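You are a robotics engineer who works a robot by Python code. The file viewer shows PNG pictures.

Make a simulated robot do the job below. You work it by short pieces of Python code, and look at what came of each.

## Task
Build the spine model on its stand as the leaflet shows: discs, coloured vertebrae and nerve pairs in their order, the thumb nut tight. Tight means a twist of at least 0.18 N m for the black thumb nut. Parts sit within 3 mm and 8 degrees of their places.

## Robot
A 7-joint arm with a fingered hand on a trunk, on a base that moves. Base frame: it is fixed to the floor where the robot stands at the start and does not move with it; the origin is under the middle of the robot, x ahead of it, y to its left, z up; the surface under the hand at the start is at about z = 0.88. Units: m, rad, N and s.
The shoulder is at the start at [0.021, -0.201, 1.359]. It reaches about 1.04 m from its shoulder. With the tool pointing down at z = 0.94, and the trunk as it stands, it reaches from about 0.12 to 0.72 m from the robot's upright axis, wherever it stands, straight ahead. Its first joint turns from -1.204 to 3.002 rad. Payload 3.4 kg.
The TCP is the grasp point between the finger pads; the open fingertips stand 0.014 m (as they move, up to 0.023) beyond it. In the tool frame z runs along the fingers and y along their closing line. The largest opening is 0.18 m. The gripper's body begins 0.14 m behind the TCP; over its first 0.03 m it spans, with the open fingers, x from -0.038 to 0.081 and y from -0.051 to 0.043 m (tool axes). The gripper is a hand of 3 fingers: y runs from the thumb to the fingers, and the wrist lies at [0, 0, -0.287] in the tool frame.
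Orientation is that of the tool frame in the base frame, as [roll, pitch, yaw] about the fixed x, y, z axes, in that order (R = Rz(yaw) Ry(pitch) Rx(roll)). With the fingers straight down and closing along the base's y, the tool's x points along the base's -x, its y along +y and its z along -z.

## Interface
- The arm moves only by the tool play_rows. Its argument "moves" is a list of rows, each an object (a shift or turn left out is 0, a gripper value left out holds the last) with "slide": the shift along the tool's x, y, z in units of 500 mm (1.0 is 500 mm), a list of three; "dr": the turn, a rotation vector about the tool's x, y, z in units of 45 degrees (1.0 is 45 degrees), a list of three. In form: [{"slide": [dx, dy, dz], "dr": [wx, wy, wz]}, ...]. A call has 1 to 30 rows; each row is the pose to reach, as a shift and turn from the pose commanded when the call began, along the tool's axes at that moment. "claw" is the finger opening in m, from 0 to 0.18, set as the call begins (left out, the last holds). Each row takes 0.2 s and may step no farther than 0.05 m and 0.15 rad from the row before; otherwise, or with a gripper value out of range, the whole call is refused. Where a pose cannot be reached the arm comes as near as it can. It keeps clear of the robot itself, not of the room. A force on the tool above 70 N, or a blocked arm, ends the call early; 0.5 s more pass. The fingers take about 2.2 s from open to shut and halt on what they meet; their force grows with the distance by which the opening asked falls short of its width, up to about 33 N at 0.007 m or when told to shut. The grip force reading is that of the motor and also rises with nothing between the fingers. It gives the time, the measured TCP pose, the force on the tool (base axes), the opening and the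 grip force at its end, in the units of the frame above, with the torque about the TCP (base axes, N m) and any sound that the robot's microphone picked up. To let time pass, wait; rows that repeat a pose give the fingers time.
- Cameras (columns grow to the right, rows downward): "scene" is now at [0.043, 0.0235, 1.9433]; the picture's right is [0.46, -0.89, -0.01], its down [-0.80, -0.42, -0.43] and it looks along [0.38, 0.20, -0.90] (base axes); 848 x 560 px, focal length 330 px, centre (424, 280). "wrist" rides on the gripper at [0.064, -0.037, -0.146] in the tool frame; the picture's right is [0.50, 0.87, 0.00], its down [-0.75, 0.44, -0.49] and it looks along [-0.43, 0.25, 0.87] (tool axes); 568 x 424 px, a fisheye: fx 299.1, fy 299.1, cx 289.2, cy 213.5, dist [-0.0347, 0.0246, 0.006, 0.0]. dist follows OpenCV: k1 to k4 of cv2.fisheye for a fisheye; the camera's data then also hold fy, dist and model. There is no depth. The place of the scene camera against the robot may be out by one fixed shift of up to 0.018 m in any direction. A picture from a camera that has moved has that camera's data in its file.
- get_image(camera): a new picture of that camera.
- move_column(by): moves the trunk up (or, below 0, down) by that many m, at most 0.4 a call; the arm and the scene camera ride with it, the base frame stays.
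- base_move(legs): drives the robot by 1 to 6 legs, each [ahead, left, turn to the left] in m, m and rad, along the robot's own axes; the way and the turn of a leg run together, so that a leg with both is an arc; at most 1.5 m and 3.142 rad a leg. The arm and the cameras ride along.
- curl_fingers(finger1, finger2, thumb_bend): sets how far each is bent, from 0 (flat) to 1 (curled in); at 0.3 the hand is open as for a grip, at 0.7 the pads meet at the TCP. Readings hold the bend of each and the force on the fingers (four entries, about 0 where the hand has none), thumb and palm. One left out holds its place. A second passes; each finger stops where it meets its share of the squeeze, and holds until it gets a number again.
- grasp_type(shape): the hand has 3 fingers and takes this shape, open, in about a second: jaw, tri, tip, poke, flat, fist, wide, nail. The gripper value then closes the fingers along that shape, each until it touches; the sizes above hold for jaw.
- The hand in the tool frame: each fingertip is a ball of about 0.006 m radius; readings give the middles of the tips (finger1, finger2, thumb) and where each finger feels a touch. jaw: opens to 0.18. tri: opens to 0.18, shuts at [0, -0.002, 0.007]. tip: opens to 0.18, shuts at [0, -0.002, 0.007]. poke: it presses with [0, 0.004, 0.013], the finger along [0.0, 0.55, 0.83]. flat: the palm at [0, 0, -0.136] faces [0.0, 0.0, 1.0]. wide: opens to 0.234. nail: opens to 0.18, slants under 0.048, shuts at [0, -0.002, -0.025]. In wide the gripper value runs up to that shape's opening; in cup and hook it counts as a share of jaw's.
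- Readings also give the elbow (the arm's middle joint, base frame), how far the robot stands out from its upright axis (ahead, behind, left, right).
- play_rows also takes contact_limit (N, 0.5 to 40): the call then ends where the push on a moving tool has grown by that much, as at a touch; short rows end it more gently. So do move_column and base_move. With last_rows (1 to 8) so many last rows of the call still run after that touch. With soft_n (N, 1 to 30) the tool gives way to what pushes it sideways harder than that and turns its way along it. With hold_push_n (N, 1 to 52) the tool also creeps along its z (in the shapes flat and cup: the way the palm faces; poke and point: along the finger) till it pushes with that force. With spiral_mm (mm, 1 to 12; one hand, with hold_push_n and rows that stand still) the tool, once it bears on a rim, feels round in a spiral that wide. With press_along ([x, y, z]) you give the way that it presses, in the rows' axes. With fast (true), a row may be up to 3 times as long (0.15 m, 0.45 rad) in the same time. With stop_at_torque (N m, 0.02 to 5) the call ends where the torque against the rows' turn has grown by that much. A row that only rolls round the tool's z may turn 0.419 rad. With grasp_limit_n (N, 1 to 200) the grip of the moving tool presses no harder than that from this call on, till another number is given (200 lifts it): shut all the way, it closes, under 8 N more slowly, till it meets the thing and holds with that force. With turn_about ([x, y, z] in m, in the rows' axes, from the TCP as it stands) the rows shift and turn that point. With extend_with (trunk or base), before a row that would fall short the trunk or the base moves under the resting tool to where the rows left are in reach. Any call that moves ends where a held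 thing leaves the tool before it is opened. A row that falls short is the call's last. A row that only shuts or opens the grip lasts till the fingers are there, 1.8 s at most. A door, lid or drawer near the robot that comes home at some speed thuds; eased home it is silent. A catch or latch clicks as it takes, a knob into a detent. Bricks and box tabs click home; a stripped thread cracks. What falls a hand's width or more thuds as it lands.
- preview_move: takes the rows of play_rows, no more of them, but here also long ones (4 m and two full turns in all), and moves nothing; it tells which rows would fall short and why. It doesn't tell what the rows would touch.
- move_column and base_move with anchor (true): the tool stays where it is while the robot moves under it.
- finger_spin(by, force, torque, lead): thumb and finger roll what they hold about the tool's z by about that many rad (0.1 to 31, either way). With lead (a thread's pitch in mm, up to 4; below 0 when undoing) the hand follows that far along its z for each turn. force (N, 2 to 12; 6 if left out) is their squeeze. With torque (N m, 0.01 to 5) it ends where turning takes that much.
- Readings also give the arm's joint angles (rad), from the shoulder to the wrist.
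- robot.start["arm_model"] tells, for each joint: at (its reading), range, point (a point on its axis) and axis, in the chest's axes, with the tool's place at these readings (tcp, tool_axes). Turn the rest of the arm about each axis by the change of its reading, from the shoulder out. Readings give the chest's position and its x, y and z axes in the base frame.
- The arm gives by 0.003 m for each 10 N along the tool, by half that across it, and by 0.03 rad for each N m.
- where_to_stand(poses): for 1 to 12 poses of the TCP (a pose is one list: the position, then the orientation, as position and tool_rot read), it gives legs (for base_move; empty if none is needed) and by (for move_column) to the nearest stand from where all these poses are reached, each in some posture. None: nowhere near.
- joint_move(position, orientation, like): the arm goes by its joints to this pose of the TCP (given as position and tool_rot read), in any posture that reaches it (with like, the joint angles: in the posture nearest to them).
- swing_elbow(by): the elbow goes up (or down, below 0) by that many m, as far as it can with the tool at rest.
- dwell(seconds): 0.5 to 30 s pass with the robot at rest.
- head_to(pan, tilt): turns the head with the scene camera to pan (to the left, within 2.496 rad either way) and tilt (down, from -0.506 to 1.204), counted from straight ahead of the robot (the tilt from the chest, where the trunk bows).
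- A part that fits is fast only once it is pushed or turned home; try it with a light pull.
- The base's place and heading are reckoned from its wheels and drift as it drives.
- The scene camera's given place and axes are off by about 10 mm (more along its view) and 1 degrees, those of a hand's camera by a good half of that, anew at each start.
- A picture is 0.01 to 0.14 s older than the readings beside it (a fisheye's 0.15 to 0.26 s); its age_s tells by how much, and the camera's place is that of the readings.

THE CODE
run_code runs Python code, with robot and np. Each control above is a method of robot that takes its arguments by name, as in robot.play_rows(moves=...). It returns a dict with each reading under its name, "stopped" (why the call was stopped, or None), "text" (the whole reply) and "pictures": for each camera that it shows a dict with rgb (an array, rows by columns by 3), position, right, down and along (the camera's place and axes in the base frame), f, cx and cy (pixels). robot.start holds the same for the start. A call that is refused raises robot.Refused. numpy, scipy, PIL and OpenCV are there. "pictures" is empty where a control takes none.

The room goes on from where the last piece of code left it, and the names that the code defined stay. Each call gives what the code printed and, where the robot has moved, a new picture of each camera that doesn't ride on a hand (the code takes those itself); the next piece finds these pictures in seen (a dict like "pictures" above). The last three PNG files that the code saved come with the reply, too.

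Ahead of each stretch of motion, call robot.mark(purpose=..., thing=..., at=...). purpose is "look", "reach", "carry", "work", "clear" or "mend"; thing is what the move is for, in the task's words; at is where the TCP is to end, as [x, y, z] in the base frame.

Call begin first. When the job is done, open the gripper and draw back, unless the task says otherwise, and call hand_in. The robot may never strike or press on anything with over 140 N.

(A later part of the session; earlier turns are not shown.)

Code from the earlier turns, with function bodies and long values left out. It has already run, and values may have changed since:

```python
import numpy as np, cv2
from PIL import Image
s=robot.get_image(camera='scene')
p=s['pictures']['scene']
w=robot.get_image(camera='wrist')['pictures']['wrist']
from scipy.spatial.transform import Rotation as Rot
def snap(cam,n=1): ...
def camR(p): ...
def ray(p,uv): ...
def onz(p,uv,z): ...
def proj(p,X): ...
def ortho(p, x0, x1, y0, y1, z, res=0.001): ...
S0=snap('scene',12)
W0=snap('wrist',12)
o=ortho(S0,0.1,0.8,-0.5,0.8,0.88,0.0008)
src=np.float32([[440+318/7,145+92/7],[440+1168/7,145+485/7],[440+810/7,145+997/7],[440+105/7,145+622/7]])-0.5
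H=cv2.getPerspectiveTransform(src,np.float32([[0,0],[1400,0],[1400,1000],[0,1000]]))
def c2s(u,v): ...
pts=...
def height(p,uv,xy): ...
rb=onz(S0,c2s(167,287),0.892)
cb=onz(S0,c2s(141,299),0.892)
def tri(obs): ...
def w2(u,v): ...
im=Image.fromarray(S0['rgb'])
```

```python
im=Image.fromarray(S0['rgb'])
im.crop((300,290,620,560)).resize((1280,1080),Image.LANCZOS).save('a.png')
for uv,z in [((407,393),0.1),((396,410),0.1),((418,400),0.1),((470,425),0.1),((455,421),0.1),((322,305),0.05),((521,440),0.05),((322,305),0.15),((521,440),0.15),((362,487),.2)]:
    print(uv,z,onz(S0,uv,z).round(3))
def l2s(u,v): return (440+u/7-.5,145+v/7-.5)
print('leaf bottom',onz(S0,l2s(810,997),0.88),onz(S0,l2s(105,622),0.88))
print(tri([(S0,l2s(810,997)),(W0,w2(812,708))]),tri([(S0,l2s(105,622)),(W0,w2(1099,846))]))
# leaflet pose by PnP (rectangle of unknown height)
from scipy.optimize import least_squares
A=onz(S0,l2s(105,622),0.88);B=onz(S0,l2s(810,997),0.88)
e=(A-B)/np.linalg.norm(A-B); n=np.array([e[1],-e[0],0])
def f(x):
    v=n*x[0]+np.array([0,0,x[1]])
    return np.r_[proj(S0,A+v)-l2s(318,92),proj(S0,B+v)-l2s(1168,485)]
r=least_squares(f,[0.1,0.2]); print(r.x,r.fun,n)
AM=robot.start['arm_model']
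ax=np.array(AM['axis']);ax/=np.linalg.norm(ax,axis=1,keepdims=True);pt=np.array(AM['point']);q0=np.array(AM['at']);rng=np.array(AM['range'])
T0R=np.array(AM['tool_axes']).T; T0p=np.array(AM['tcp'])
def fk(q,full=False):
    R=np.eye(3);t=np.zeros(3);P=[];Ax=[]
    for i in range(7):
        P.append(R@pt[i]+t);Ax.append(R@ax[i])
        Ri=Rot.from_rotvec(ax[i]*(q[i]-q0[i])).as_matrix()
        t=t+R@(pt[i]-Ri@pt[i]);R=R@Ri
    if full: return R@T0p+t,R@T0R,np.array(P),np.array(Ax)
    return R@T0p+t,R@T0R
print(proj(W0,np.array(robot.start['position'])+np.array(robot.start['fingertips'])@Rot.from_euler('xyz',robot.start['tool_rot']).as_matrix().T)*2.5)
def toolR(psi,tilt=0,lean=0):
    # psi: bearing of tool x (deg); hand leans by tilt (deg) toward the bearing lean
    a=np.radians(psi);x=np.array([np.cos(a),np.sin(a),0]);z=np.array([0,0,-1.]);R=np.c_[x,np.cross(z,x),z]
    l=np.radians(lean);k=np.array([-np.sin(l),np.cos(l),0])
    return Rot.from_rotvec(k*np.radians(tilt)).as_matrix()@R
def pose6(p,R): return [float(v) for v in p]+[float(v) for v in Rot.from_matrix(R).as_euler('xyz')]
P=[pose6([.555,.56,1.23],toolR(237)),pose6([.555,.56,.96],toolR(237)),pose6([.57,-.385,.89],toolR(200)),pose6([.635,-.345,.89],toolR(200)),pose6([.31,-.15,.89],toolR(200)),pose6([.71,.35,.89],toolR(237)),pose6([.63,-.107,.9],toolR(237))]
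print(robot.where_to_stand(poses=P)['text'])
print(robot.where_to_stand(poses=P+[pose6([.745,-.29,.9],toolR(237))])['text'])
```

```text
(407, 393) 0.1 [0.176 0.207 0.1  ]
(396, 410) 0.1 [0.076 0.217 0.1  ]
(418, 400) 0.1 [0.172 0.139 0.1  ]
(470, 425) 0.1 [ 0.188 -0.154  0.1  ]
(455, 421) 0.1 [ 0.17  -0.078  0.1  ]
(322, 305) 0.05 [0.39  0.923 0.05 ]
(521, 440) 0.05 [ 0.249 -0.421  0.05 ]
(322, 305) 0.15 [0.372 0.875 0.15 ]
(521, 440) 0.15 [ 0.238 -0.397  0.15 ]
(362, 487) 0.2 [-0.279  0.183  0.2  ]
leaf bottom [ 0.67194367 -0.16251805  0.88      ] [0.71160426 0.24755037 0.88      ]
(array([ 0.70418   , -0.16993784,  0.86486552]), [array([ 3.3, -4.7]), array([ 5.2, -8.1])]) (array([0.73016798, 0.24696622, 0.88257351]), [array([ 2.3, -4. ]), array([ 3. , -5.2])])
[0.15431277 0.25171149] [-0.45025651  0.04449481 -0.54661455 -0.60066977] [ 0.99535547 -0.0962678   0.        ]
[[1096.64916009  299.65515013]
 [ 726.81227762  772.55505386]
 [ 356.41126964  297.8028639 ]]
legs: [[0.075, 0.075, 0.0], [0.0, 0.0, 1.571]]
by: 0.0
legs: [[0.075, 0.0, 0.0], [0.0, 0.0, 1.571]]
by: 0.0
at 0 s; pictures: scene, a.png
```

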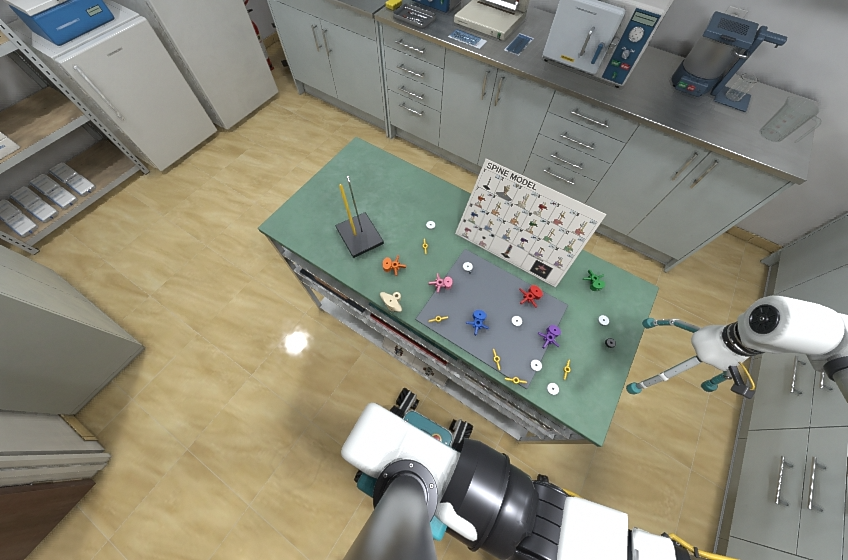

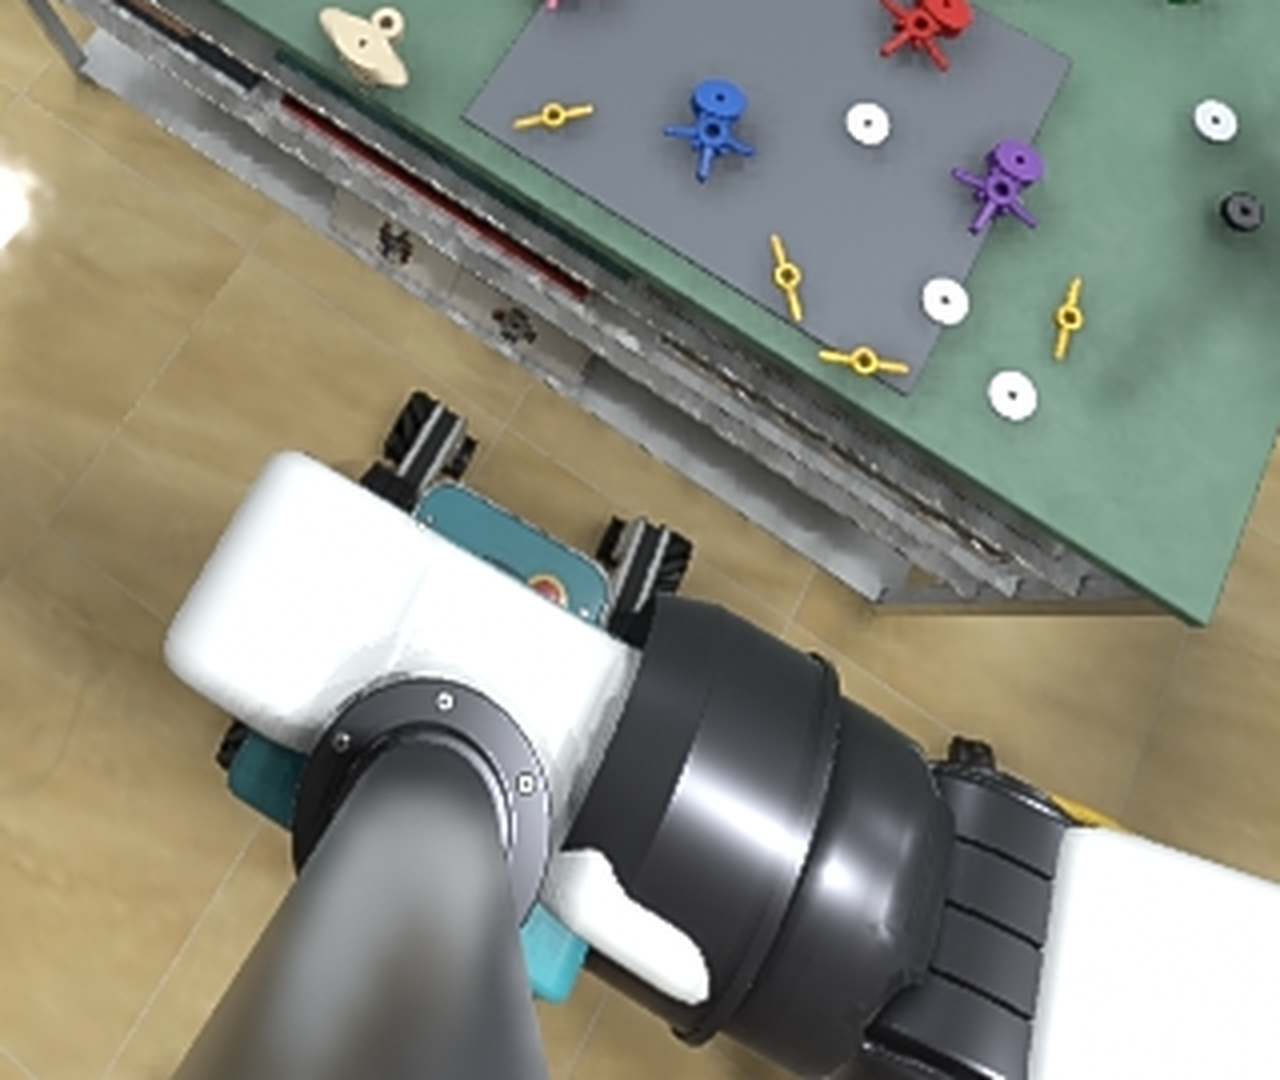

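```python
def ik(p,R,qi,it=60,qn=None):
    q=np.array(qi,float)
    for k in range(it):
        pp,RR,P,A=fk(q,True)
        e=np.r_[p-pp,Rot.from_matrix(R@RR.T).as_rotvec()*0.3]
        J=np.r_[np.cross(A,pp-P).T,A.T*0.3]
        Ji=J.T@np.linalg.inv(J@J.T+1e-4*np.eye(6))
        dq=Ji@e
        if qn is not None and k<it-10: dq+=(np.eye(7)-Ji@J)@(0.1*(qn-q))
        dq*=min(1,0.3/max(abs(dq).max(),1e-9))
        q=np.clip(q+dq,rng[:,0]+.03,rng[:,1]-.03)
        if np.linalg.norm(e)<1e-5 and qn is None:break
    pp,RR=fk(q); return q,np.linalg.norm(np.r_[p-pp,Rot.from_matrix(R@RR.T).as_rotvec()*0.3])
def Rz(a): return Rot.from_euler('z',a).as_matrix()
tg=dict(top=(.555,.56,1.24),low=(.555,.56,.96),sac=(.35,.315,.93),org=(.48,.41,.9),red=(.625,-.107,.9),green=(.745,-.29,.9),nut=(.565,-.385,.89),d6=(.635,-.345,.89),d1=(.71,.35,.89),n4=(.31,-.15,.89),n2=(.377,.152,.89),d5=(.337,-.26,.89))
foot=np.array([[.24,.21],[.24,-.21],[-.256,.22],[-.256,-.22],[0,-.239]])
nrm=np.array([.995,-.098])
for h in (0.6,0.8,1.0,1.2,1.47):
    ext=((Rz(h)[:2,:2]@foot.T).T@nrm).max()
    for by in (0.1,0.15,0.2):
        bx=(0.2935-0.045-ext+0.098*by)/0.995
        C=np.array([bx,by,1.359]); sh=C+Rz(h)@pt[1]
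        out=[]
        for k,v in tg.items():
            v=np.array(v); b=np.degrees(np.arctan2(*(v-sh)[1::-1]))
            q,e=ik(Rz(-h)@(v-C),Rz(-h)@toolR(b+270),q0,40)
            out.append(f"{k}:{np.linalg.norm(v+[0,0,.287]-sh):.2f}{'' if e<1e-3 else '!%d'%(e*1000)}")
        print(h,round(bx,3),by,sh[:2].round(2),' '.join(out))
```

```text
0.6 -0.061 0.1 [ 0.06 -0.05] top:0.80!383 low:0.79!436 sac:0.49!142 org:0.64!274 red:0.59 green:0.74!177 nut:0.63 d6:0.67 d1:0.78!367 n4:0.32 n2:0.42!15 d5:0.39
0.6 -0.056 0.15 [0.07 0.  ] top:0.76!312 low:0.75!374 sac:0.45!92 org:0.61!218 red:0.59 green:0.76!202 nut:0.66 d6:0.69 d1:0.75!314 n4:0.34 n2:0.39 d5:0.42
0.6 -0.051 0.2 [0.07 0.05] top:0.72!240 low:0.71!312 sac:0.41!40 org:0.57!164 red:0.60 green:0.77!75 nut:0.68 d6:0.71 d1:0.73!263 n4:0.36 n2:0.37 d5:0.45
0.8 -0.056 0.1 [ 0.1  -0.02] top:0.76!264 low:0.75!329 sac:0.45!45 org:0.60!167 red:0.56 green:0.72 nut:0.62 d6:0.66 d1:0.74!265 n4:0.31 n2:0.38 d5:0.39
0.8 -0.051 0.15 [0.1  0.03] top:0.72!181 low:0.71!261 sac:0.41 org:0.57!111 red:0.57 green:0.74 nut:0.65 d6:0.68 d1:0.71!210 n4:0.33 n2:0.35 d5:0.42
0.8 -0.046 0.2 [0.1  0.08] top:0.68!95 low:0.67!194 sac:0.37 org:0.53!55 red:0.58 green:0.76!90 nut:0.68 d6:0.70 d1:0.69!159 n4:0.36 n2:0.34 d5:0.45
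1.0 -0.038 0.1 [0.13 0.01] top:0.71!107 low:0.70!204 sac:0.40 org:0.56!53 red:0.53 green:0.70 nut:0.61 d6:0.64 d1:0.69!158 n4:0.30 n2:0.34 d5:0.38
1.0 -0.033 0.15 [0.14 0.06] top:0.67!20 low:0.66!131 sac:0.36 org:0.52!14 red:0.54 green:0.72 nut:0.64 d6:0.67 d1:0.67!109 n4:0.33 n2:0.31 d5:0.42
1.0 -0.028 0.2 [0.14 0.11] top:0.63 low:0.62!58 sac:0.32 org:0.48!1 red:0.56 green:0.74 nut:0.68 d6:0.69 d1:0.64!62 n4:0.36 n2:0.30 d5:0.46!7
1.2 -0.009 0.1 [0.18 0.05] top:0.66 low:0.65!64 sac:0.35 org:0.50!2 red:0.50 green:0.68 nut:0.61 d6:0.63 d1:0.64!42 n4:0.30 n2:0.29 d5:0.39!78
1.2 -0.004 0.15 [0.18 0.1 ] top:0.62 low:0.61!15 sac:0.31 org:0.47 red:0.52 green:0.70 nut:0.64!2 d6:0.66 d1:0.61!2 n4:0.33 n2:0.27 d5:0.43!149
1.2 0.001 0.2 [0.19 0.15] top:0.58 low:0.56 sac:0.27 org:0.43 red:0.53 green:0.73 nut:0.68 d6:0.69 d1:0.59 n4:0.37!42 n2:0.26 d5:0.47!205
1.47 0.019 0.1 [0.21 0.1 ] top:0.60 low:0.59 sac:0.29 org:0.45 red:0.49 green:0.68 nut:0.62!204 d6:0.64!84 d1:0.59 n4:0.32!120 n2:0.25!14 d5:0.42!195
1.47 0.024 0.15 [0.22 0.15] top:0.56 low:0.54 sac:0.26 org:0.41 red:0.51!6 green:0.71 nut:0.66!239 d6:0.67!115 d1:0.56 n4:0.36!174 n2:0.24!51 d5:0.46!250
1.47 0.029 0.2 [0.22 0.2 ] top:0.52 low:0.50 sac:0.22!42 org:0.38 red:0.53!13 green:0.74 nut:0.70!261 d6:0.71!128 d1:0.54 n4:0.40!228 n2:0.24!64 d5:0.51!583
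at 0 s; pictures: none, as the robot has not moved
```

```python
Ks=np.array([[[0,-a[2],a[1]],[a[2],0,-a[0]],[-a[1],a[0],0]] for a in ax]);K2=Ks@Ks
def fkb(Q):
    N=len(Q);R=np.tile(np.eye(3),(N,1,1));t=np.zeros((N,3));P=np.zeros((N,7,3));A=np.zeros((N,7,3))
    for i in range(7):
        P[:,i]=R@pt[i]+t;A[:,i]=R@ax[i]
        d=(Q[:,i]-q0[i])[:,None,None];Ri=np.eye(3)+np.sin(d)*Ks[i]+(1-np.cos(d))*K2[i]
        t=t+np.einsum('nij,nj->ni',R,pt[i]-Ri@pt[i]);R=R@Ri
    return R@T0p+t,R@T0R,P,A
def ikb(p,R,Q,it=60,m=0.08):
    Q=Q.copy();lo=rng[:,0]+m;hi=rng[:,1]-m
    for k in range(it):
        pp,RR,P,A=fkb(Q)
        e=np.c_[p-pp,Rot.from_matrix(R@RR.transpose(0,2,1)).as_rotvec()*0.3]
        J=np.concatenate([np.cross(A,pp[:,None]-P).transpose(0,2,1),A.transpose(0,2,1)*0.3],1)
        def sol(J): return np.einsum('nji,nj->ni',J,np.linalg.solve(J@J.transpose(0,2,1)+2e-4*np.eye(6),e[...,None])[...,0])
        dq=sol(J); blk=((Q<=lo+1e-6)&(dq<0))|((Q>=hi-1e-6)&(dq>0))
        dq=sol(J*(~blk)[:,None,:])
        dq*=np.minimum(1,0.3/np.maximum(abs(dq).max(1),1e-9))[:,None]
        Q=np.clip(Q+dq,lo,hi)
    return Q,np.linalg.norm(e,axis=1)
rs=np.random.RandomState(0)
seeds=np.array([q0,[0.5,1.0,0.2,1.5,-1,1.2,0],[1,0.5,-0.8,1.2,0,1.4,0],[1.2,1.5,0,1.2,-1.3,1.4,0],[0,1.3,0.3,1.8,-1.2,1.2,0],[-0.5,1.8,1,1.5,-1.5,1.2,0],[1.4,0.3,-1.2,1.0,-0.5,1.5,0],[0.3,1.0,1,1.5,1,-1.2,0]])
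def study(bx,by,h,dz=0,verbose=False):
    C=np.array([bx,by,1.359+dz]); sh=C+Rz(h)@pt[1]
    ps=[];Rs=[]
    for k,v in tg.items():
        v=np.array(v); b=np.degrees(np.arctan2(*(v-sh)[1::-1]))
        ps+=[Rz(-h)@(v-C)]*len(seeds);Rs+=[Rz(-h)@toolR(b+270)]*len(seeds)
    Q,e=ikb(np.array(ps),np.array(Rs),np.tile(seeds,(len(tg),1)))
    e=e.reshape(len(tg),-1);Q=Q.reshape(len(tg),-1,7)
    if verbose:
        for i,k in enumerate(tg):
            print(k)
            for j in range(len(seeds)):
                if e[i,j]<1e-3: print('   ',Q[i,j].round(2),(C+Rz(h)@fk(Q[i,j],True)[2][3]).round(2))
    return ' '.join(f"{k}!{int(x*1000)}" for k,x in zip(tg,e.min(1)) if x>1e-3)
for h in (0.8,1.0,1.1,1.2,1.3,1.47):
    ext=((Rz(h)[:2,:2]@foot.T).T@nrm).max()
    for by in (0.1,0.15,0.2,0.25):
        bx=(0.2935-0.045-ext+0.098*by)/0.995
        print(h,round(bx,3),by,[study(bx,by,h,dz) for dz in (0,-0.08,-0.16)])
```

```text
0.8 -0.056 0.1 ['top!11 low!4', 'top!27', 'top!50 n4!6 d5!17']
0.8 -0.051 0.15 ['', '', 'top!22 n4!19 d5!12']
0.8 -0.046 0.2 ['green!2', '', 'n4!22']
0.8 -0.041 0.25 ['green!26', 'green!8', 'green!5 n4!23']
1.0 -0.038 0.1 ['', '', 'top!17 n4!19 d5!26']
1.0 -0.033 0.15 ['', '', '']
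1.0 -0.028 0.2 ['', '', 'n2!12']
1.0 -0.023 0.25 ['green!9', 'n2!4', 'n2!18']
1.1 -0.025 0.1 ['', '', 'top!1 n4!15']
1.1 -0.02 0.15 ['', 'n2!3', 'n2!17']
1.1 -0.015 0.2 ['', 'n2!14', 'n2!29 d5!25']
1.1 -0.01 0.25 ['green!4', 'sac!14 n2!17', 'sac!20 n2!32']
1.2 -0.009 0.1 ['', 'n2!5', 'n4!18 n2!20']
1.2 -0.004 0.15 ['', 'n2!21', 'nut!14 n2!37 d5!22']
1.2 0.001 0.2 ['n4!20 n2!2', 'sac!8 n2!30', 'sac!14 nut!10 n2!46 d5!23']
1.2 0.006 0.25 ['sac!12 green!1 n4!14 n2!2', 'sac!34 n2!30', 'sac!41 nut!3 n2!50']
1.3 0.01 0.1 ['n4!8 d5!28', 'n4!13 n2!25 d5!6', 'nut!21 d6!14 n4!9 n2!41 d5!2']
1.3 0.015 0.15 ['n4!31 n2!11 d5!11', 'n4!14 n2!39 d5!25', 'sac!5 nut!20 d6!13 n4!3 n2!56 d5!22']
1.3 0.02 0.2 ['sac!8 n4!61 n2!16', 'sac!29 n4!27 n2!45 d5!5', 'sac!35 nut!17 d6!9 n4!20 n2!63 d5!25']
1.3 0.025 0.25 ['sac!31 n4!45 n2!12', 'sac!55 n4!52 n2!41', 'sac!63 nut!10 d6!1 n4!38 n2!66 d5!20']
1.47 0.019 0.1 ['n4!54 n2!12 d5!53', 'n4!40 n2!41 d5!76', 'green!13 nut!25 d6!21 n4!32 n2!58 d5!75']
1.47 0.024 0.15 ['sac!3 n4!77 n2!20 d5!35', 'sac!23 n4!59 n2!50 d5!68', 'sac!29 green!9 nut!23 d6!19 n4!52 n2!70 d5!90']
1.47 0.029 0.2 ['sac!28 n4!72 n2!20 d5!12', 'sac!52 n4!80 n2!49 d5!50', 'sac!59 red!30 nut!21 d6!16 n4!77 n2!69 d5!72']
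1.47 0.034 0.25 ['sac!49 green!10 n4!52 n2!14', 'sac!75 green!6 n4!102 n2!38 d5!24', 'sac!84 red!30 green!1 nut!11 d6!2 n4!98 n2!62 d5!50']
at 0 s; pictures: none, as the robot has not moved
```

```python
print(study(-0.033,0.16,1.0,0,True))
def rel(p,R,bx,by,h): return Rz(-h)@(np.array(p)-[bx,by,0]),Rz(-h)@R
bx,by,h=-0.033,0.16,1.0
sh=np.array([bx,by,1.359])+Rz(h)@pt[1]
for k,v in tg.items():
    b=np.degrees(np.arctan2(*(np.array(v)-sh)[1::-1]))
    print(k,robot.where_to_stand(poses=[pose6(*rel(v,toolR(b+240),bx,by,h))])['text'].replace('\n',' '))
```

```text
top
    [ 1.68  0.64 -1.26  0.92 -1.73  1.93  0.4 ] [0.49 0.23 1.41]
    [ 1.85  0.66 -1.66  0.92 -1.44  1.78  0.4 ] [0.48 0.22 1.45]
    [ 1.68  0.64 -1.26  0.92 -1.73  1.93  0.4 ] [0.49 0.23 1.41]
    [ 1.88  0.66 -1.72  0.92 -1.39  1.75  0.4 ] [0.48 0.22 1.46]
low
    [ 1.08  0.61 -0.85  1.01 -2.12  1.68  0.36] [0.47 0.21 1.22]
    [ 1.43  0.69 -1.65  0.99 -1.56  1.37  0.43] [0.49 0.22 1.32]
    [ 0.96  0.53 -0.56  1.04 -2.37  1.8   0.28] [0.45 0.22 1.19]
    [ 1.07  0.61 -0.83  1.02 -2.14  1.69  0.35] [0.47 0.21 1.22]
    [ 1.48  0.69 -1.75  0.99 -1.49  1.33  0.43] [0.49 0.22 1.33]
    [ 1.   -0.28  0.64  1.06 -0.7  -1.83  2.89] [0.24 0.4  1.18]
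sac
    [-1.02  2.31  0.39  2.14 -1.63  0.75  1.25] [0.5  0.12 1.48]
    [-1.06  2.25  0.46  2.14 -1.66  0.82  1.24] [0.51 0.11 1.46]
    [ 0.94  1.21 -1.27  2.15 -1.91  1.44  1.07] [ 0.51 -0.    1.27]
    [ 0.2   0.89 -0.32  2.18 -2.16  1.89  0.83] [ 0.43 -0.02  1.12]
    [-1.05  2.26  0.44  2.14 -1.65  0.8   1.24] [0.51 0.11 1.47]
    [-1.07  2.23  0.49  2.14 -1.67  0.84  1.24] [0.51 0.1  1.46]
    [ 1.31  1.21 -1.7   2.15 -1.85  1.31  1.12] [0.52 0.02 1.32]
org
    [ 0.61  0.91 -0.66  1.64 -2.09  1.66  0.66] [0.47 0.05 1.17]
    [ 1.14  1.05 -1.43  1.62 -1.79  1.34  0.79] [0.52 0.07 1.27]
    [ 0.42  0.69 -0.26  1.67 -2.36  1.89  0.5 ] [0.42 0.07 1.1 ]
    [ 0.57  0.88 -0.59  1.64 -2.13  1.7   0.64] [0.47 0.05 1.16]
    [ 1.33  1.05 -1.7   1.61 -1.7   1.24  0.81] [0.52 0.08 1.31]
red
    [ 0.69  1.97 -1.73  1.52 -0.98  0.68  0.57] [ 0.4  -0.2   1.45]
    [-0.79  0.77  1.1   1.51 -2.1   1.66  0.6 ] [ 0.29 -0.23  1.17]
    [-0.16  2.04 -1.38  1.68 -0.04  0.37 -0.1 ] [ 0.45 -0.1   1.51]
    [-0.65  0.71  1.15  1.52 -2.25  1.77  0.52] [ 0.29 -0.21  1.14]
    [-0.75  0.75  1.11  1.51 -2.14  1.69  0.58] [ 0.29 -0.23  1.16]
    [-0.59  0.68  1.17  1.53 -2.31  1.82  0.48] [ 0.28 -0.2   1.12]
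    [ 0.78  1.98 -1.77  1.51 -1.04  0.71  0.6 ] [ 0.4  -0.2   1.45]
    [-0.84  0.76  0.95  1.86  1.07 -1.66 -2.17] [ 0.28 -0.24  1.17]
green
    [ 0.96  1.66 -2.49  0.62 -0.05  1.   -0.08] [ 0.45 -0.16  1.35]
    [-0.6   1.14  1.14  0.45 -2.16  1.46  0.11] [ 0.41 -0.18  1.24]
    [-0.07  1.65 -1.7   0.7   0.23  0.97 -0.18] [ 0.46 -0.14  1.36]
    [-0.48  1.1   1.3   0.48 -2.43  1.52  0.08] [ 0.41 -0.17  1.23]
    [-0.57  1.13  1.19  0.46 -2.23  1.48  0.1 ] [ 0.41 -0.18  1.24]
    [-0.41  1.08  1.39  0.51 -2.57  1.55  0.05] [ 0.41 -0.17  1.22]
    [ 0.96  1.66 -2.49  0.62 -0.05  1.   -0.08] [ 0.45 -0.16  1.35]
    [-0.61  1.08  0.94  0.88  1.1  -1.52 -2.64] [ 0.39 -0.18  1.22]
nut
    [ 1.4   2.24 -2.33  1.04 -0.91  0.92  0.34] [ 0.29 -0.29  1.38]
    [-0.91  0.63  1.53  1.04 -2.2   1.61  0.35] [ 0.23 -0.26  1.18]
    [ 0.24  1.86 -2.26  1.35  0.72  0.67 -0.56] [ 0.43 -0.17  1.44]
    [-0.84  0.62  1.59  1.05 -2.31  1.66  0.31] [ 0.23 -0.25  1.17]
    [-0.87  0.63  1.57  1.04 -2.27  1.64  0.33] [ 0.23 -0.25  1.17]
    [-0.8   0.62  1.63  1.06 -2.38  1.69  0.29] [ 0.24 -0.24  1.16]
    [ 1.04  2.08 -2.49  1.15 -0.28  0.71  0.06] [ 0.34 -0.25  1.43]
    [-1.03  0.62  1.27  1.4   1.14 -1.54 -2.37] [ 0.22 -0.27  1.2 ]
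d6
    [ 1.36  2.05 -2.37  0.93 -0.75  0.92  0.24] [ 0.35 -0.25  1.37]
    [-0.85  0.8   1.42  0.9  -2.2   1.57  0.3 ] [ 0.29 -0.24  1.2 ]
    [ 0.1   1.81 -2.03  1.19  0.54  0.72 -0.42] [ 0.45 -0.15  1.43]
    [-0.75  0.78  1.5   0.92 -2.34  1.63  0.25] [ 0.29 -0.23  1.18]
    [-0.81  0.79  1.45  0.91 -2.25  1.59  0.28] [ 0.29 -0.24  1.19]
    [-0.7   0.77  1.55  0.93 -2.43  1.67  0.23] [ 0.3  -0.22  1.17]
    [ 1.19  2.   -2.41  0.97 -0.52  0.85  0.15] [ 0.37 -0.24  1.39]
    [-1.    0.8   1.17  1.28  1.19 -1.49 -2.41] [ 0.28 -0.26  1.22]
d1
    [ 0.76  0.93 -0.58  0.96 -2.1   1.54  0.35] [0.49 0.07 1.2 ]
    [ 1.16  1.05 -1.43  0.93 -1.6   1.28  0.41] [0.52 0.07 1.28]
    [ 0.61  0.71 -0.    1.02 -2.56  1.74  0.19] [0.46 0.1  1.14]
    [ 1.25  1.05 -1.6   0.93 -1.51  1.23  0.41] [0.52 0.07 1.29]
    [ 1.02  0.02  1.07  0.98 -0.84 -1.64  2.85] [0.35 0.33 1.18]
n4
    [ 0.74  2.29 -2.18  2.22 -2.02  0.27  1.97] [ 0.3  -0.24  1.52]
    [-0.94 -0.13  1.38  2.24 -2.22  1.76  0.88] [-0.04 -0.18  1.13]
    [ 0.65  2.26 -2.45  2.34 -0.33 -0.25  0.14] [ 0.31 -0.23  1.53]
    [-0.83 -0.17  1.47  2.25 -2.29  1.85  0.79] [-0.04 -0.15  1.1 ]
    [-1.04 -0.1   1.31  2.24 -2.17  1.68  0.94] [-0.04 -0.2   1.16]
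    [-1.05 -0.09  1.3   2.24 -2.16  1.67  0.95] [-0.04 -0.21  1.16]
    [ 0.92  2.4  -2.25  2.21 -1.89  0.4   1.74] [ 0.25 -0.27  1.51]
n2
    [-0.13  1.72 -0.6   2.28 -1.97  0.94  1.48] [ 0.48 -0.11  1.4 ]
    [-0.72  0.93  0.44  2.3  -2.16  1.62  1.02] [ 0.34 -0.2   1.18]
    [-0.49  1.84 -0.31  2.28 -1.96  0.81  1.56] [ 0.49 -0.07  1.43]
    [-0.64  0.78  0.47  2.31 -2.23  1.75  0.91] [ 0.3  -0.2   1.13]
    [-0.72  0.94  0.44  2.3  -2.16  1.61  1.03] [ 0.34 -0.2   1.18]
    [-0.74  0.98  0.43  2.3  -2.14  1.58  1.06] [ 0.35 -0.2   1.19]
    [ 1.01  1.66 -1.66  2.29 -1.99  1.06  1.4 ] [ 0.46 -0.14  1.36]
d5
    [ 0.95  2.49 -2.44  1.93 -1.09  0.3   0.86] [ 0.21 -0.28  1.51]
    [-0.92 -0.04  1.55  1.95 -2.2   1.76  0.74] [-0.01 -0.2   1.13]
    [ 0.81  2.42 -2.49  2.23  0.67 -0.14 -0.85] [ 0.25 -0.26  1.53]
    [-0.84 -0.05  1.62  1.96 -2.26  1.84  0.68] [-0.   -0.18  1.1 ]
    [-0.93 -0.04  1.55  1.95 -2.19  1.76  0.74] [-0.01 -0.2   1.13]
    [-0.91 -0.04  1.57  1.95 -2.21  1.78  0.73] [-0.01 -0.19  1.12]
    [ 0.86  2.42 -2.49  1.97 -0.8   0.18  0.6 ] [ 0.24 -0.26  1.52]
    [-1.   -0.06  1.29  2.26  0.94 -1.72 -2.01] [-0.02 -0.2   1.14]

top legs: [[0.0, 0.0, 0.262]] by: 0.0
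low legs: [[0.0, 0.0, 0.262]] by: 0.0
sac legs: [] by: 0.0
org legs: [] by: 0.0
red legs: [] by: 0.0
green legs: [[0.0, -0.15, 0.0]] by: 0.0
nut legs: [[0.0, -0.075, 0.0]] by: 0.0
d6 legs: [[0.0, -0.075, 0.0]] by: 0.0
d1 legs: [] by: -0.2
n4 legs: [] by: 0.0
n2 legs: [] by: 0.0
d5 legs: [] by: 0.0
at 0 s; pictures: scene
```

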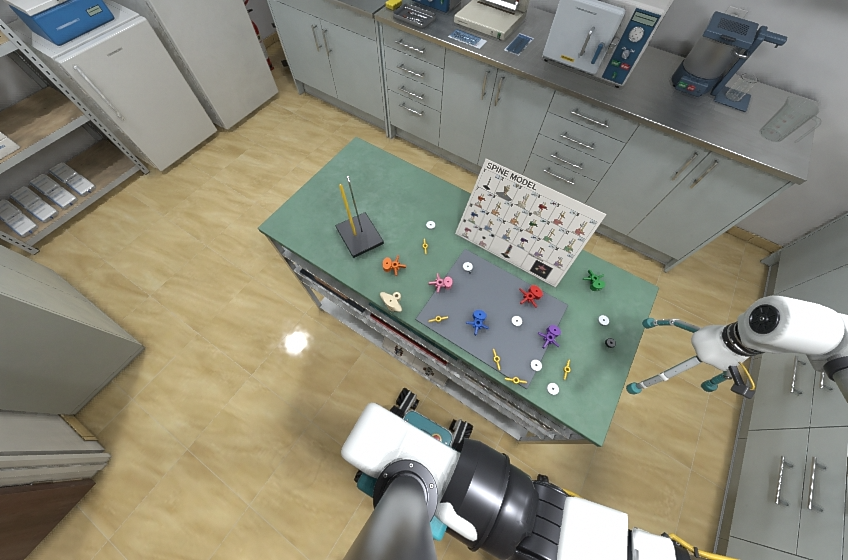

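```python
def Rof(r): return Rot.from_euler('xyz',r['tool_rot']).as_matrix()
def mkrows(p0,R0,poses):
    return [dict(slide=[float(x) for x in R0.T@(np.array(p)-p0)/0.5],dr=[float(x) for x in Rot.from_matrix(R0.T@R).as_rotvec()/(np.pi/4)]) for p,R in poses]
pS=np.array(robot.start['position']);RS=Rof(robot.start)
def prev(bx,by,h,seq):
    P=[rel(p,R,bx,by,h) for p,R in seq]
    return robot.preview_move(moves=mkrows(pS,RS,P))['text']
for c in [(-0.033,0.16,1.0),(-0.028,0.2,1.0),(-0.015,0.18,1.1),(-0.004,0.15,1.2)]:
    print(c)
    print(prev(*c,[((.35,.315,1.0),toolR(237)),((.35,.315,.92),toolR(237)),((.4,.4,1.26),toolR(237)),((.555,.56,1.26),toolR(237)),((.555,.56,1.1),toolR(237)),((.555,.56,.95),toolR(237)),((.555,.56,1.24),toolR(237))]))
    print(prev(*c,[((.55,-.1,1.05),toolR(200)),((.745,-.29,1.0),toolR(200)),((.745,-.29,.9),toolR(200)),((.635,-.345,.89),toolR(200)),((.565,-.385,.89),toolR(200)),((.337,-.26,.89),toolR(200)),((.31,-.15,.89),toolR(200)),((.377,.152,.89),toolR(237)),((.71,.35,.89),toolR(237))]))
```

```text
(-0.033, 0.16, 1.0)
would fall short: row 6, 7 (row 6: joint 1, 2 at its end (1 is at the shoulder); short by 0.104 m and 0.0 rad; another posture of the arm reaches the last pose; with extend_with the robot looks for a place from which the rows are in reach)
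fingertips at the last pose, as now bent (base frame): [[0.57, -0.228, 1.234], [0.736, -0.229, 1.234], [0.653, -0.373, 1.234]]
every row is in reach
fingertips at the last pose, as now bent (base frame): [[0.478, -0.472, 0.884], [0.644, -0.473, 0.884], [0.56, -0.616, 0.883]]
(-0.028, 0.2, 1.0)
would fall short: row 6 (row 6: joint 1, 2 at its end (1 is at the shoulder); short by 0.028 m and 0.0 rad; another posture of the arm reaches the last pose; with extend_with the robot looks for a place from which the rows are in reach)
fingertips at the last pose, as now bent (base frame): [[0.534, -0.246, 1.234], [0.7, -0.247, 1.234], [0.616, -0.39, 1.234]]
every row is in reach
fingertips at the last pose, as now bent (base frame): [[0.441, -0.489, 0.884], [0.607, -0.49, 0.884], [0.524, -0.634, 0.883]]
(-0.015, 0.18, 1.1)
every row is in reach
fingertips at the last pose, as now bent (base frame): [[0.518, -0.277, 1.234], [0.684, -0.295, 1.234], [0.586, -0.429, 1.234]]
every row is in reach
fingertips at the last pose, as now bent (base frame): [[0.402, -0.51, 0.884], [0.567, -0.528, 0.884], [0.469, -0.662, 0.883]]
(-0.004, 0.15, 1.2)
every row is in reach
fingertips at the last pose, as now bent (base frame): [[0.512, -0.307, 1.234], [0.674, -0.34, 1.234], [0.564, -0.465, 1.234]]
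would fall short: row 7, 8 (row 7: the arm would meet the robot's body; short by 0.066 m and 0.0 rad; another posture of the arm reaches the last pose; with extend_with the robot looks for a place from which the rows are in reach)
fingertips at the last pose, as now bent (base frame): [[0.373, -0.527, 0.884], [0.535, -0.561, 0.884], [0.425, -0.685, 0.883]]
at 0 s; pictures: scene
```

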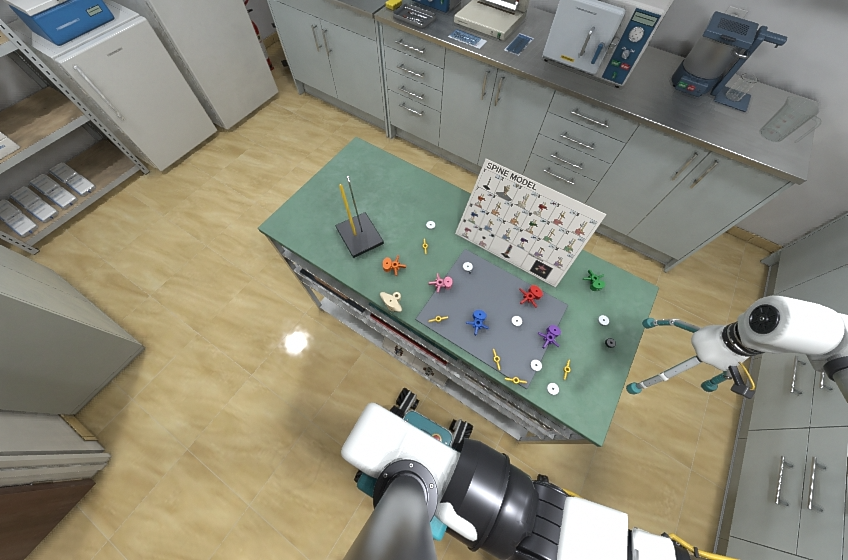

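```python
def short(t): return t.split('\n')[0][:150]
for c in [(0.0,0.18,1.05),(0.0,0.18,1.1),(0.003,0.21,1.05),(0.0,0.16,1.12),(0.003,0.20,1.1),(0.0,0.18,1.15)]:
    print(c)
    for dx,dy in [(-.02,.03),(-.04,.05)]:
        print('  ',short(prev(*c,[((.35,.315,1.0),toolR(237)),((.35,.315,.92),toolR(237)),((.4,.4,1.26),toolR(237)),((.555+dx,.56+dy,1.28),toolR(237)),((.555+dx,.56+dy,1.1),toolR(237)),((.555+dx,.56+dy,.95),toolR(237)),((.555+dx,.56+dy,1.24),toolR(237))])))
    print('  R',short(prev(*c,[((.55,-.1,1.05),toolR(200)),((.76,-.3,1.0),toolR(200)),((.76,-.3,.9),toolR(200)),((.645,-.355,.89),toolR(200)),((.575,-.395,.89),toolR(200)),((.337,-.27,.89),toolR(200)),((.31,-.155,.89),toolR(200)),((.377,.152,.89),toolR(237)),((.71,.35,.89),toolR(237))])))
    print('  N',short(prev(*c,[((.377,.152,1.0),toolR(237)),((.377,.152,.89),toolR(237)),((.35,.315,.92),toolR(237)),((.34,-.07,.89),toolR(237)),((.31,-.155,.89),toolR(200))])))
```

```text
(0.0, 0.18, 1.05)
   would fall short: row 6, 7 (row 6: joint 1, 2 at its end (1 is at the shoulder); short by 0.057 m and 0.0 rad; another posture of the arm reaches the 
   would fall short: row 6, 7 (row 6: joint 1, 2 at its end (1 is at the shoulder); short by 0.095 m and 0.0 rad; another posture of the arm reaches the 
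  R every row is in reach
  N would fall short: row 1, 2, 4 (row 1: joint 4 at its end (1 is at the shoulder); short by 0.03 m and 0.0 rad; another posture of the arm reaches the l
(0.0, 0.18, 1.1)
   would fall short: row 6 (row 6: joint 1, 2 at its end (1 is at the shoulder); short by 0.017 m and 0.0 rad; another posture of the arm reaches the las
   would fall short: row 6 (row 6: joint 1, 2 at its end (1 is at the shoulder); short by 0.045 m and 0.0 rad; another posture of the arm reaches the las
  R every row is in reach
  N would fall short: row 1, 2, 4 (row 1: joint 4 at its end (1 is at the shoulder); short by 0.04 m and 0.017 rad; another posture of the arm reaches the
(0.003, 0.21, 1.05)
   would fall short: row 6 (row 6: joint 1, 2 at its end (1 is at the shoulder); short by 0.01 m and 0.0 rad; another posture of the arm reaches the last
   would fall short: row 6 (row 6: joint 1, 2 at its end (1 is at the shoulder); short by 0.038 m and 0.0 rad; another posture of the arm reaches the las
  R every row is in reach
  N would fall short: row 1, 2, 4 (row 1: joint 4 at its end (1 is at the shoulder); short by 0.047 m and 0.0 rad; another posture of the arm reaches the 
(0.0, 0.16, 1.12)
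   would fall short: row 6 (row 6: joint 1, 2 at its end (1 is at the shoulder); short by 0.029 m and 0.0 rad; another posture of the arm reaches the las
   would fall short: row 6, 7 (row 6: joint 1, 2 at its end (1 is at the shoulder); short by 0.063 m and 0.0 rad; another posture of the arm reaches the 
  R every row is in reach
  N would fall short: row 1, 2, 4, 5 (row 1: joint 4 at its end (1 is at the shoulder); short by 0.034 m and 0.017 rad; another posture of the arm reaches
(0.003, 0.2, 1.1)
   every row is in reach
   would fall short: row 6 (row 6: joint 1, 2 at its end (1 is at the shoulder); short by 0.016 m and 0.0 rad; another posture of the arm reaches the las
  R every row is in reach
  N would fall short: row 1, 2, 4, 5 (row 1: joint 4 at its end (1 is at the shoulder); short by 0.056 m and 0.017 rad; another posture of the arm reaches
(0.0, 0.18, 1.15)
   every row is in reach
   would fall short: row 6 (row 6: joint 1, 2 at its end (1 is at the shoulder); short by 0.009 m and 0.0 rad; another posture of the arm reaches the las
  R would fall short: row 7 (row 7: the arm would meet the robot's body; short by 0.013 m and 0.0 rad; another posture of the arm reaches the last pose; w
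  N would fall short: row 1, 2, 4, 5 (row 1: joint 4 at its end (1 is at the shoulder); short by 0.054 m and 0.017 rad; another posture of the arm reaches
at 0 s; pictures: scene
```

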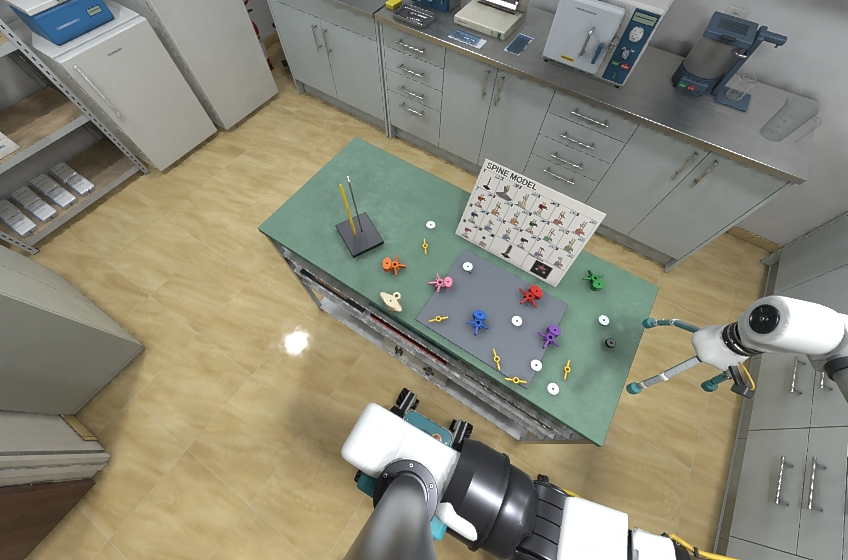

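```python
for c in [(-0.04,0.18,1.05),(-0.04,0.18,1.1),(-0.03,0.17,1.05),(-0.03,0.15,1.1),(-0.05,0.2,1.05),(-0.05,0.17,1.12),(-0.03,0.17,1.0),(-0.06,0.17,1.05)]:
    print(c)
    for dx,dy in [(0,0),(-.02,.03)]:
        print('  ',short(prev(*c,[((.35,.315,1.0),toolR(237)),((.35,.315,.92),toolR(237)),((.4,.4,1.26),toolR(237)),((.555+dx,.56+dy,1.28),toolR(237)),((.555+dx,.56+dy,1.1),toolR(237)),((.555+dx,.56+dy,1.03),toolR(237)),((.555+dx,.56+dy,.94),toolR(237,20,-33))])))
    print('  R',short(prev(*c,[((.55,-.1,1.05),toolR(200)),((.755,-.3,1.0),toolR(200)),((.755,-.3,.9),toolR(200)),((.645,-.355,.89),toolR(200)),((.575,-.395,.89),toolR(200)),((.337,-.27,.89),toolR(200)),((.31,-.155,.89),toolR(200)),((.377,.152,.89),toolR(237)),((.71,.35,.89),toolR(237))])))
    print('  N',short(prev(*c,[((.39,.152,.95),toolR(237)),((.377,.152,.89),toolR(237)),((.35,.315,.92),toolR(237)),((.45,.05,.95),toolR(237)),((.34,-.07,.89),toolR(237)),((.31,-.155,.89),toolR(200))])))
```

```text
(-0.04, 0.18, 1.05)
   would fall short: row 7 (row 7: joint 1, 2 at its end (1 is at the shoulder); short by 0.02 m and 0.07 rad; another posture of the arm reaches the las
   would fall short: row 7 (row 7: joint 1, 2 at its end (1 is at the shoulder); short by 0.051 m and 0.192 rad; another posture of the arm reaches the l
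  R every row is in reach
  N every row is in reach
(-0.04, 0.18, 1.1)
   every row is in reach
   would fall short: row 7 (row 7: joint 1, 2 at its end (1 is at the shoulder); short by 0.017 m and 0.07 rad; another posture of the arm reaches the la
  R would fall short: row 3, 6, 7 (row 3: joint 3, 4 at its end (1 is at the shoulder); short by 0.012 m and 0.0 rad; another posture of the arm reaches t
  N every row is in reach
(-0.03, 0.17, 1.05)
   would fall short: row 7 (row 7: joint 1, 2 at its end (1 is at the shoulder); short by 0.025 m and 0.105 rad; another posture of the arm reaches the l
   would fall short: row 7 (row 7: joint 1, 2 at its end (1 is at the shoulder); short by 0.081 m and 0.297 rad; another posture of the arm reaches the l
  R every row is in reach
  N every row is in reach
(-0.03, 0.15, 1.1)
   would fall short: row 7 (row 7: joint 1, 2 at its end (1 is at the shoulder); short by 0.021 m and 0.07 rad; another posture of the arm reaches the la
   would fall short: row 7 (row 7: joint 1, 2 at its end (1 is at the shoulder); short by 0.061 m and 0.244 rad; another posture of the arm reaches the l
  R every row is in reach
  N every row is in reach
(-0.05, 0.2, 1.05)
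   would fall short: row 7 (row 7: joint 1, 2 at its end (1 is at the shoulder); short by 0.008 m and 0.035 rad; another posture of the arm reaches the l
   would fall short: row 7 (row 7: joint 1, 2 at its end (1 is at the shoulder); short by 0.025 m and 0.105 rad; another posture of the arm reaches the l
  R would fall short: row 2, 3, 4 (row 2: the arm is stretched; short by 0.008 m and 0.0 rad; another posture of the arm reaches the last pose; with exten
  N every row is in reach
(-0.05, 0.17, 1.12)
   would fall short: row 7 (row 7: joint 1, 2 at its end (1 is at the shoulder); short by 0.007 m and 0.017 rad; another posture of the arm reaches the l
   would fall short: row 7 (row 7: joint 1, 2 at its end (1 is at the shoulder); short by 0.021 m and 0.07 rad; another posture of the arm reaches the la
  R would fall short: row 3, 6 (row 3: joint 3, 4 at its end (1 is at the shoulder); short by 0.034 m and 0.0 rad; another posture of the arm reaches the 
  N every row is in reach
(-0.03, 0.17, 1.0)
   would fall short: row 7 (row 7: joint 1, 2 at its end (1 is at the shoulder); short by 0.071 m and 0.262 rad; another posture of the arm reaches the l
   would fall short: row 6, 7 (row 6: joint 1, 2 at its end (1 is at the shoulder); short by 0.071 m and 0.0 rad; another posture of the arm reaches the 
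  R would fall short: row 9 (row 9: joint 1 at its end (1 is at the shoulder); short by 0.012 m and 0.0 rad; another posture of the arm reaches the last p
  N every row is in reach
(-0.06, 0.17, 1.05)
   would fall short: row 7 (row 7: joint 1, 2 at its end (1 is at the shoulder); short by 0.046 m and 0.175 rad; another posture of the arm reaches the l
   would fall short: row 6, 7 (row 6: joint 1, 2 at its end (1 is at the shoulder); short by 0.013 m and 0.0 rad; another posture of the arm reaches the 
  R would fall short: row 3, 9 (row 3: joint 3 at its end (1 is at the shoulder); short by 0.016 m and 0.0 rad; another posture of the arm reaches the las
  N every row is in reach
at 0 s; pictures: scene
```

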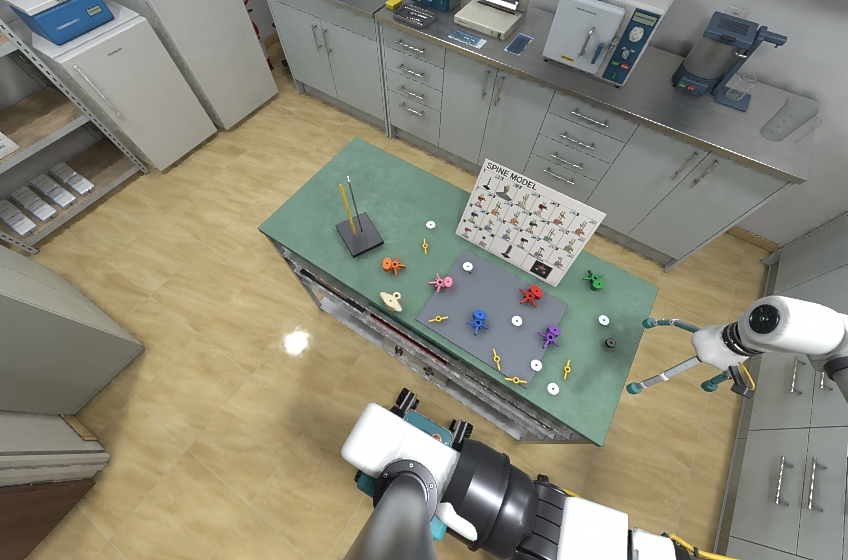

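```python
for c in [(-0.045,0.26,1.0),(-0.06,0.24,1.05),(-0.06,0.3,0.9),(-0.08,0.3,0.95),(-0.07,0.26,1.05),(-0.04,0.19,1.1)]:
    print(c)
    for psi in (237,357):
        print('  ',psi,short(prev(*c,[((.40,.32,1.1),toolR(psi-83,10,160)),((.36,.315,1.0),toolR(psi-167,20,160)),((.35,.315,.92),toolR(psi-167,20,160)),((.38,.33,1.05),toolR(psi-167,20,160)),((.45,.4,1.26),toolR(psi-83,20,243)),((.545,.57,1.28),toolR(psi,20,-33)),((.545,.57,1.1),toolR(psi,20,-33)),((.545,.57,.93),toolR(psi,20,-33))])))
    print('  V',short(prev(*c,[((.38,.315,1.05),toolR(200)),((.35,.315,.92),toolR(190)),((.4,.4,1.26),toolR(237)),((.545,.57,1.28),toolR(237)),((.545,.57,1.02),toolR(237))])))
    print('  N',short(prev(*c,[((.39,.152,.95),toolR(237)),((.377,.152,.89),toolR(237)),((.71,.35,.89),toolR(237)),((.63,-.107,.9),toolR(237)),((.49,-.085,.89),toolR(237)),((.38,-.19,.89),toolR(200)),((.34,-.07,.89),toolR(200))])))
```

```text
(-0.045, 0.26, 1.0)
   237 would fall short: row 1, 2, 3, 4, 5 (row 1: joint 2, 7 at its end (1 is at the shoulder); short by 0.052 m and 0.384 rad; another posture of the arm r
   357 would fall short: row 2, 3, 4, 5 (row 2: joint 4, 7 at its end (1 is at the shoulder); short by 0.038 m and 0.524 rad; another posture of the arm reac
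  V every row is in reach
  N every row is in reach
(-0.06, 0.24, 1.05)
   237 would fall short: row 1, 2, 3, 4, 5 (row 1: joint 2, 7 at its end (1 is at the shoulder); short by 0.048 m and 0.401 rad; another posture of the arm r
   357 would fall short: row 2, 3, 4, 5 (row 2: joint 1, 7 at its end (1 is at the shoulder); short by 0.036 m and 0.471 rad; another posture of the arm reac
  V every row is in reach
  N every row is in reach
(-0.06, 0.3, 0.9)
   237 would fall short: row 1, 2, 3, 4, 5, 8 (row 1: joint 2, 7 at its end (1 is at the shoulder); short by 0.041 m and 0.314 rad; another posture of the ar
   357 would fall short: row 2, 3, 4, 5, 8 (row 2: joint 1, 4, 7 at its end (1 is at the shoulder); short by 0.029 m and 0.401 rad; another posture of the ar
  V every row is in reach
  N every row is in reach
(-0.08, 0.3, 0.95)
   237 would fall short: row 1, 2, 3, 4, 5 (row 1: joint 2, 7 at its end (1 is at the shoulder); short by 0.036 m and 0.279 rad; another posture of the arm r
   357 would fall short: row 2, 3, 4, 5 (row 2: joint 4, 6, 7 at its end (1 is at the shoulder); short by 0.01 m and 0.14 rad; another posture of the arm rea
  V every row is in reach
  N every row is in reach
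(-0.07, 0.26, 1.05)
   237 would fall short: row 1, 2, 3, 4, 5 (row 1: joint 2, 7 at its end (1 is at the shoulder); short by 0.044 m and 0.349 rad; another posture of the arm r
   357 would fall short: row 2, 3, 4, 5 (row 2: joint 4, 6, 7 at its end (1 is at the shoulder); short by 0.018 m and 0.244 rad; another posture of the arm r
  V every row is in reach
  N every row is in reach
(-0.04, 0.19, 1.1)
   237 would fall short: row 1, 2, 3, 4, 5, 8 (row 1: joint 2, 7 at its end (1 is at the shoulder); short by 0.055 m and 0.454 rad; another posture of the ar
   357 would fall short: row 2, 3, 4, 5, 8 (row 2: joint 1, 7 at its end (1 is at the shoulder); short by 0.044 m and 0.593 rad; another posture of the arm r
  V would fall short: row 2, 3 (row 2: joint 2, 7 at its end (1 is at the shoulder); short by 0.079 m and 0.105 rad; another posture of the arm reaches th
  N every row is in reach
at 0 s; pictures: scene
```

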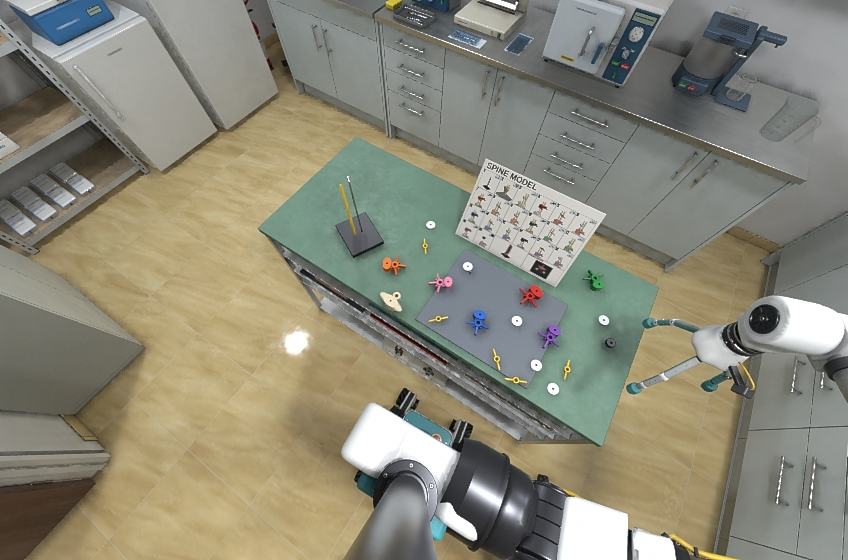

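```python
for c in [(-0.045,0.26,1.0),(-0.06,0.24,1.05),(-0.08,0.3,0.95),(-0.07,0.26,1.05),(-0.1,0.28,1.0)]:
    print(c)
    print('  ',short(prev(*c,[((.42,.32,1.1),toolR(333,10,160)),((.36,.315,1.0),toolR(430,22,160)),((.35,.315,.92),toolR(430,22,160)),((.38,.33,1.05),toolR(430,22,160)),((.45,.4,1.2),toolR(333,22,63)),((.545,.57,1.28),toolR(237,22,-33)),((.545,.57,1.1),toolR(237,22,-33)),((.545,.57,.93),toolR(237,22,-33))])))
    print('  N',short(prev(*c,[((.39,.152,.95),toolR(237)),((.377,.152,.89),toolR(237)),((.71,.35,.89),toolR(237)),((.63,-.107,.9),toolR(237)),((.49,-.085,.89),toolR(237)),((.38,-.19,.89),toolR(200)),((.34,-.07,.89),toolR(200))])))
```

```text
(-0.045, 0.26, 1.0)
   would fall short: row 2, 3, 4, 5 (row 2: joint 4, 7 at its end (1 is at the shoulder); short by 0.057 m and 2.234 rad; another posture of the arm reac
  N every row is in reach
(-0.06, 0.24, 1.05)
   would fall short: row 2, 3, 4, 5 (row 2: joint 4, 6, 7 at its end (1 is at the shoulder); short by 0.053 m and 2.059 rad; another posture of the arm r
  N every row is in reach
(-0.08, 0.3, 0.95)
   would fall short: row 2, 3, 4, 5 (row 2: joint 4, 6, 7 at its end (1 is at the shoulder); short by 0.048 m and 1.868 rad; another posture of the arm r
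  N every row is in reach
(-0.07, 0.26, 1.05)
   would fall short: row 2, 3, 4, 5 (row 2: joint 4, 7 at its end (1 is at the shoulder); short by 0.052 m and 2.025 rad; another posture of the arm reac
  N every row is in reach
(-0.1, 0.28, 1.0)
   would fall short: row 2, 3, 4, 5, 8 (row 2: joint 4, 6, 7 at its end (1 is at the shoulder); short by 0.045 m and 1.798 rad; another posture of the ar
  N every row is in reach
at 0 s; pictures: scene
```

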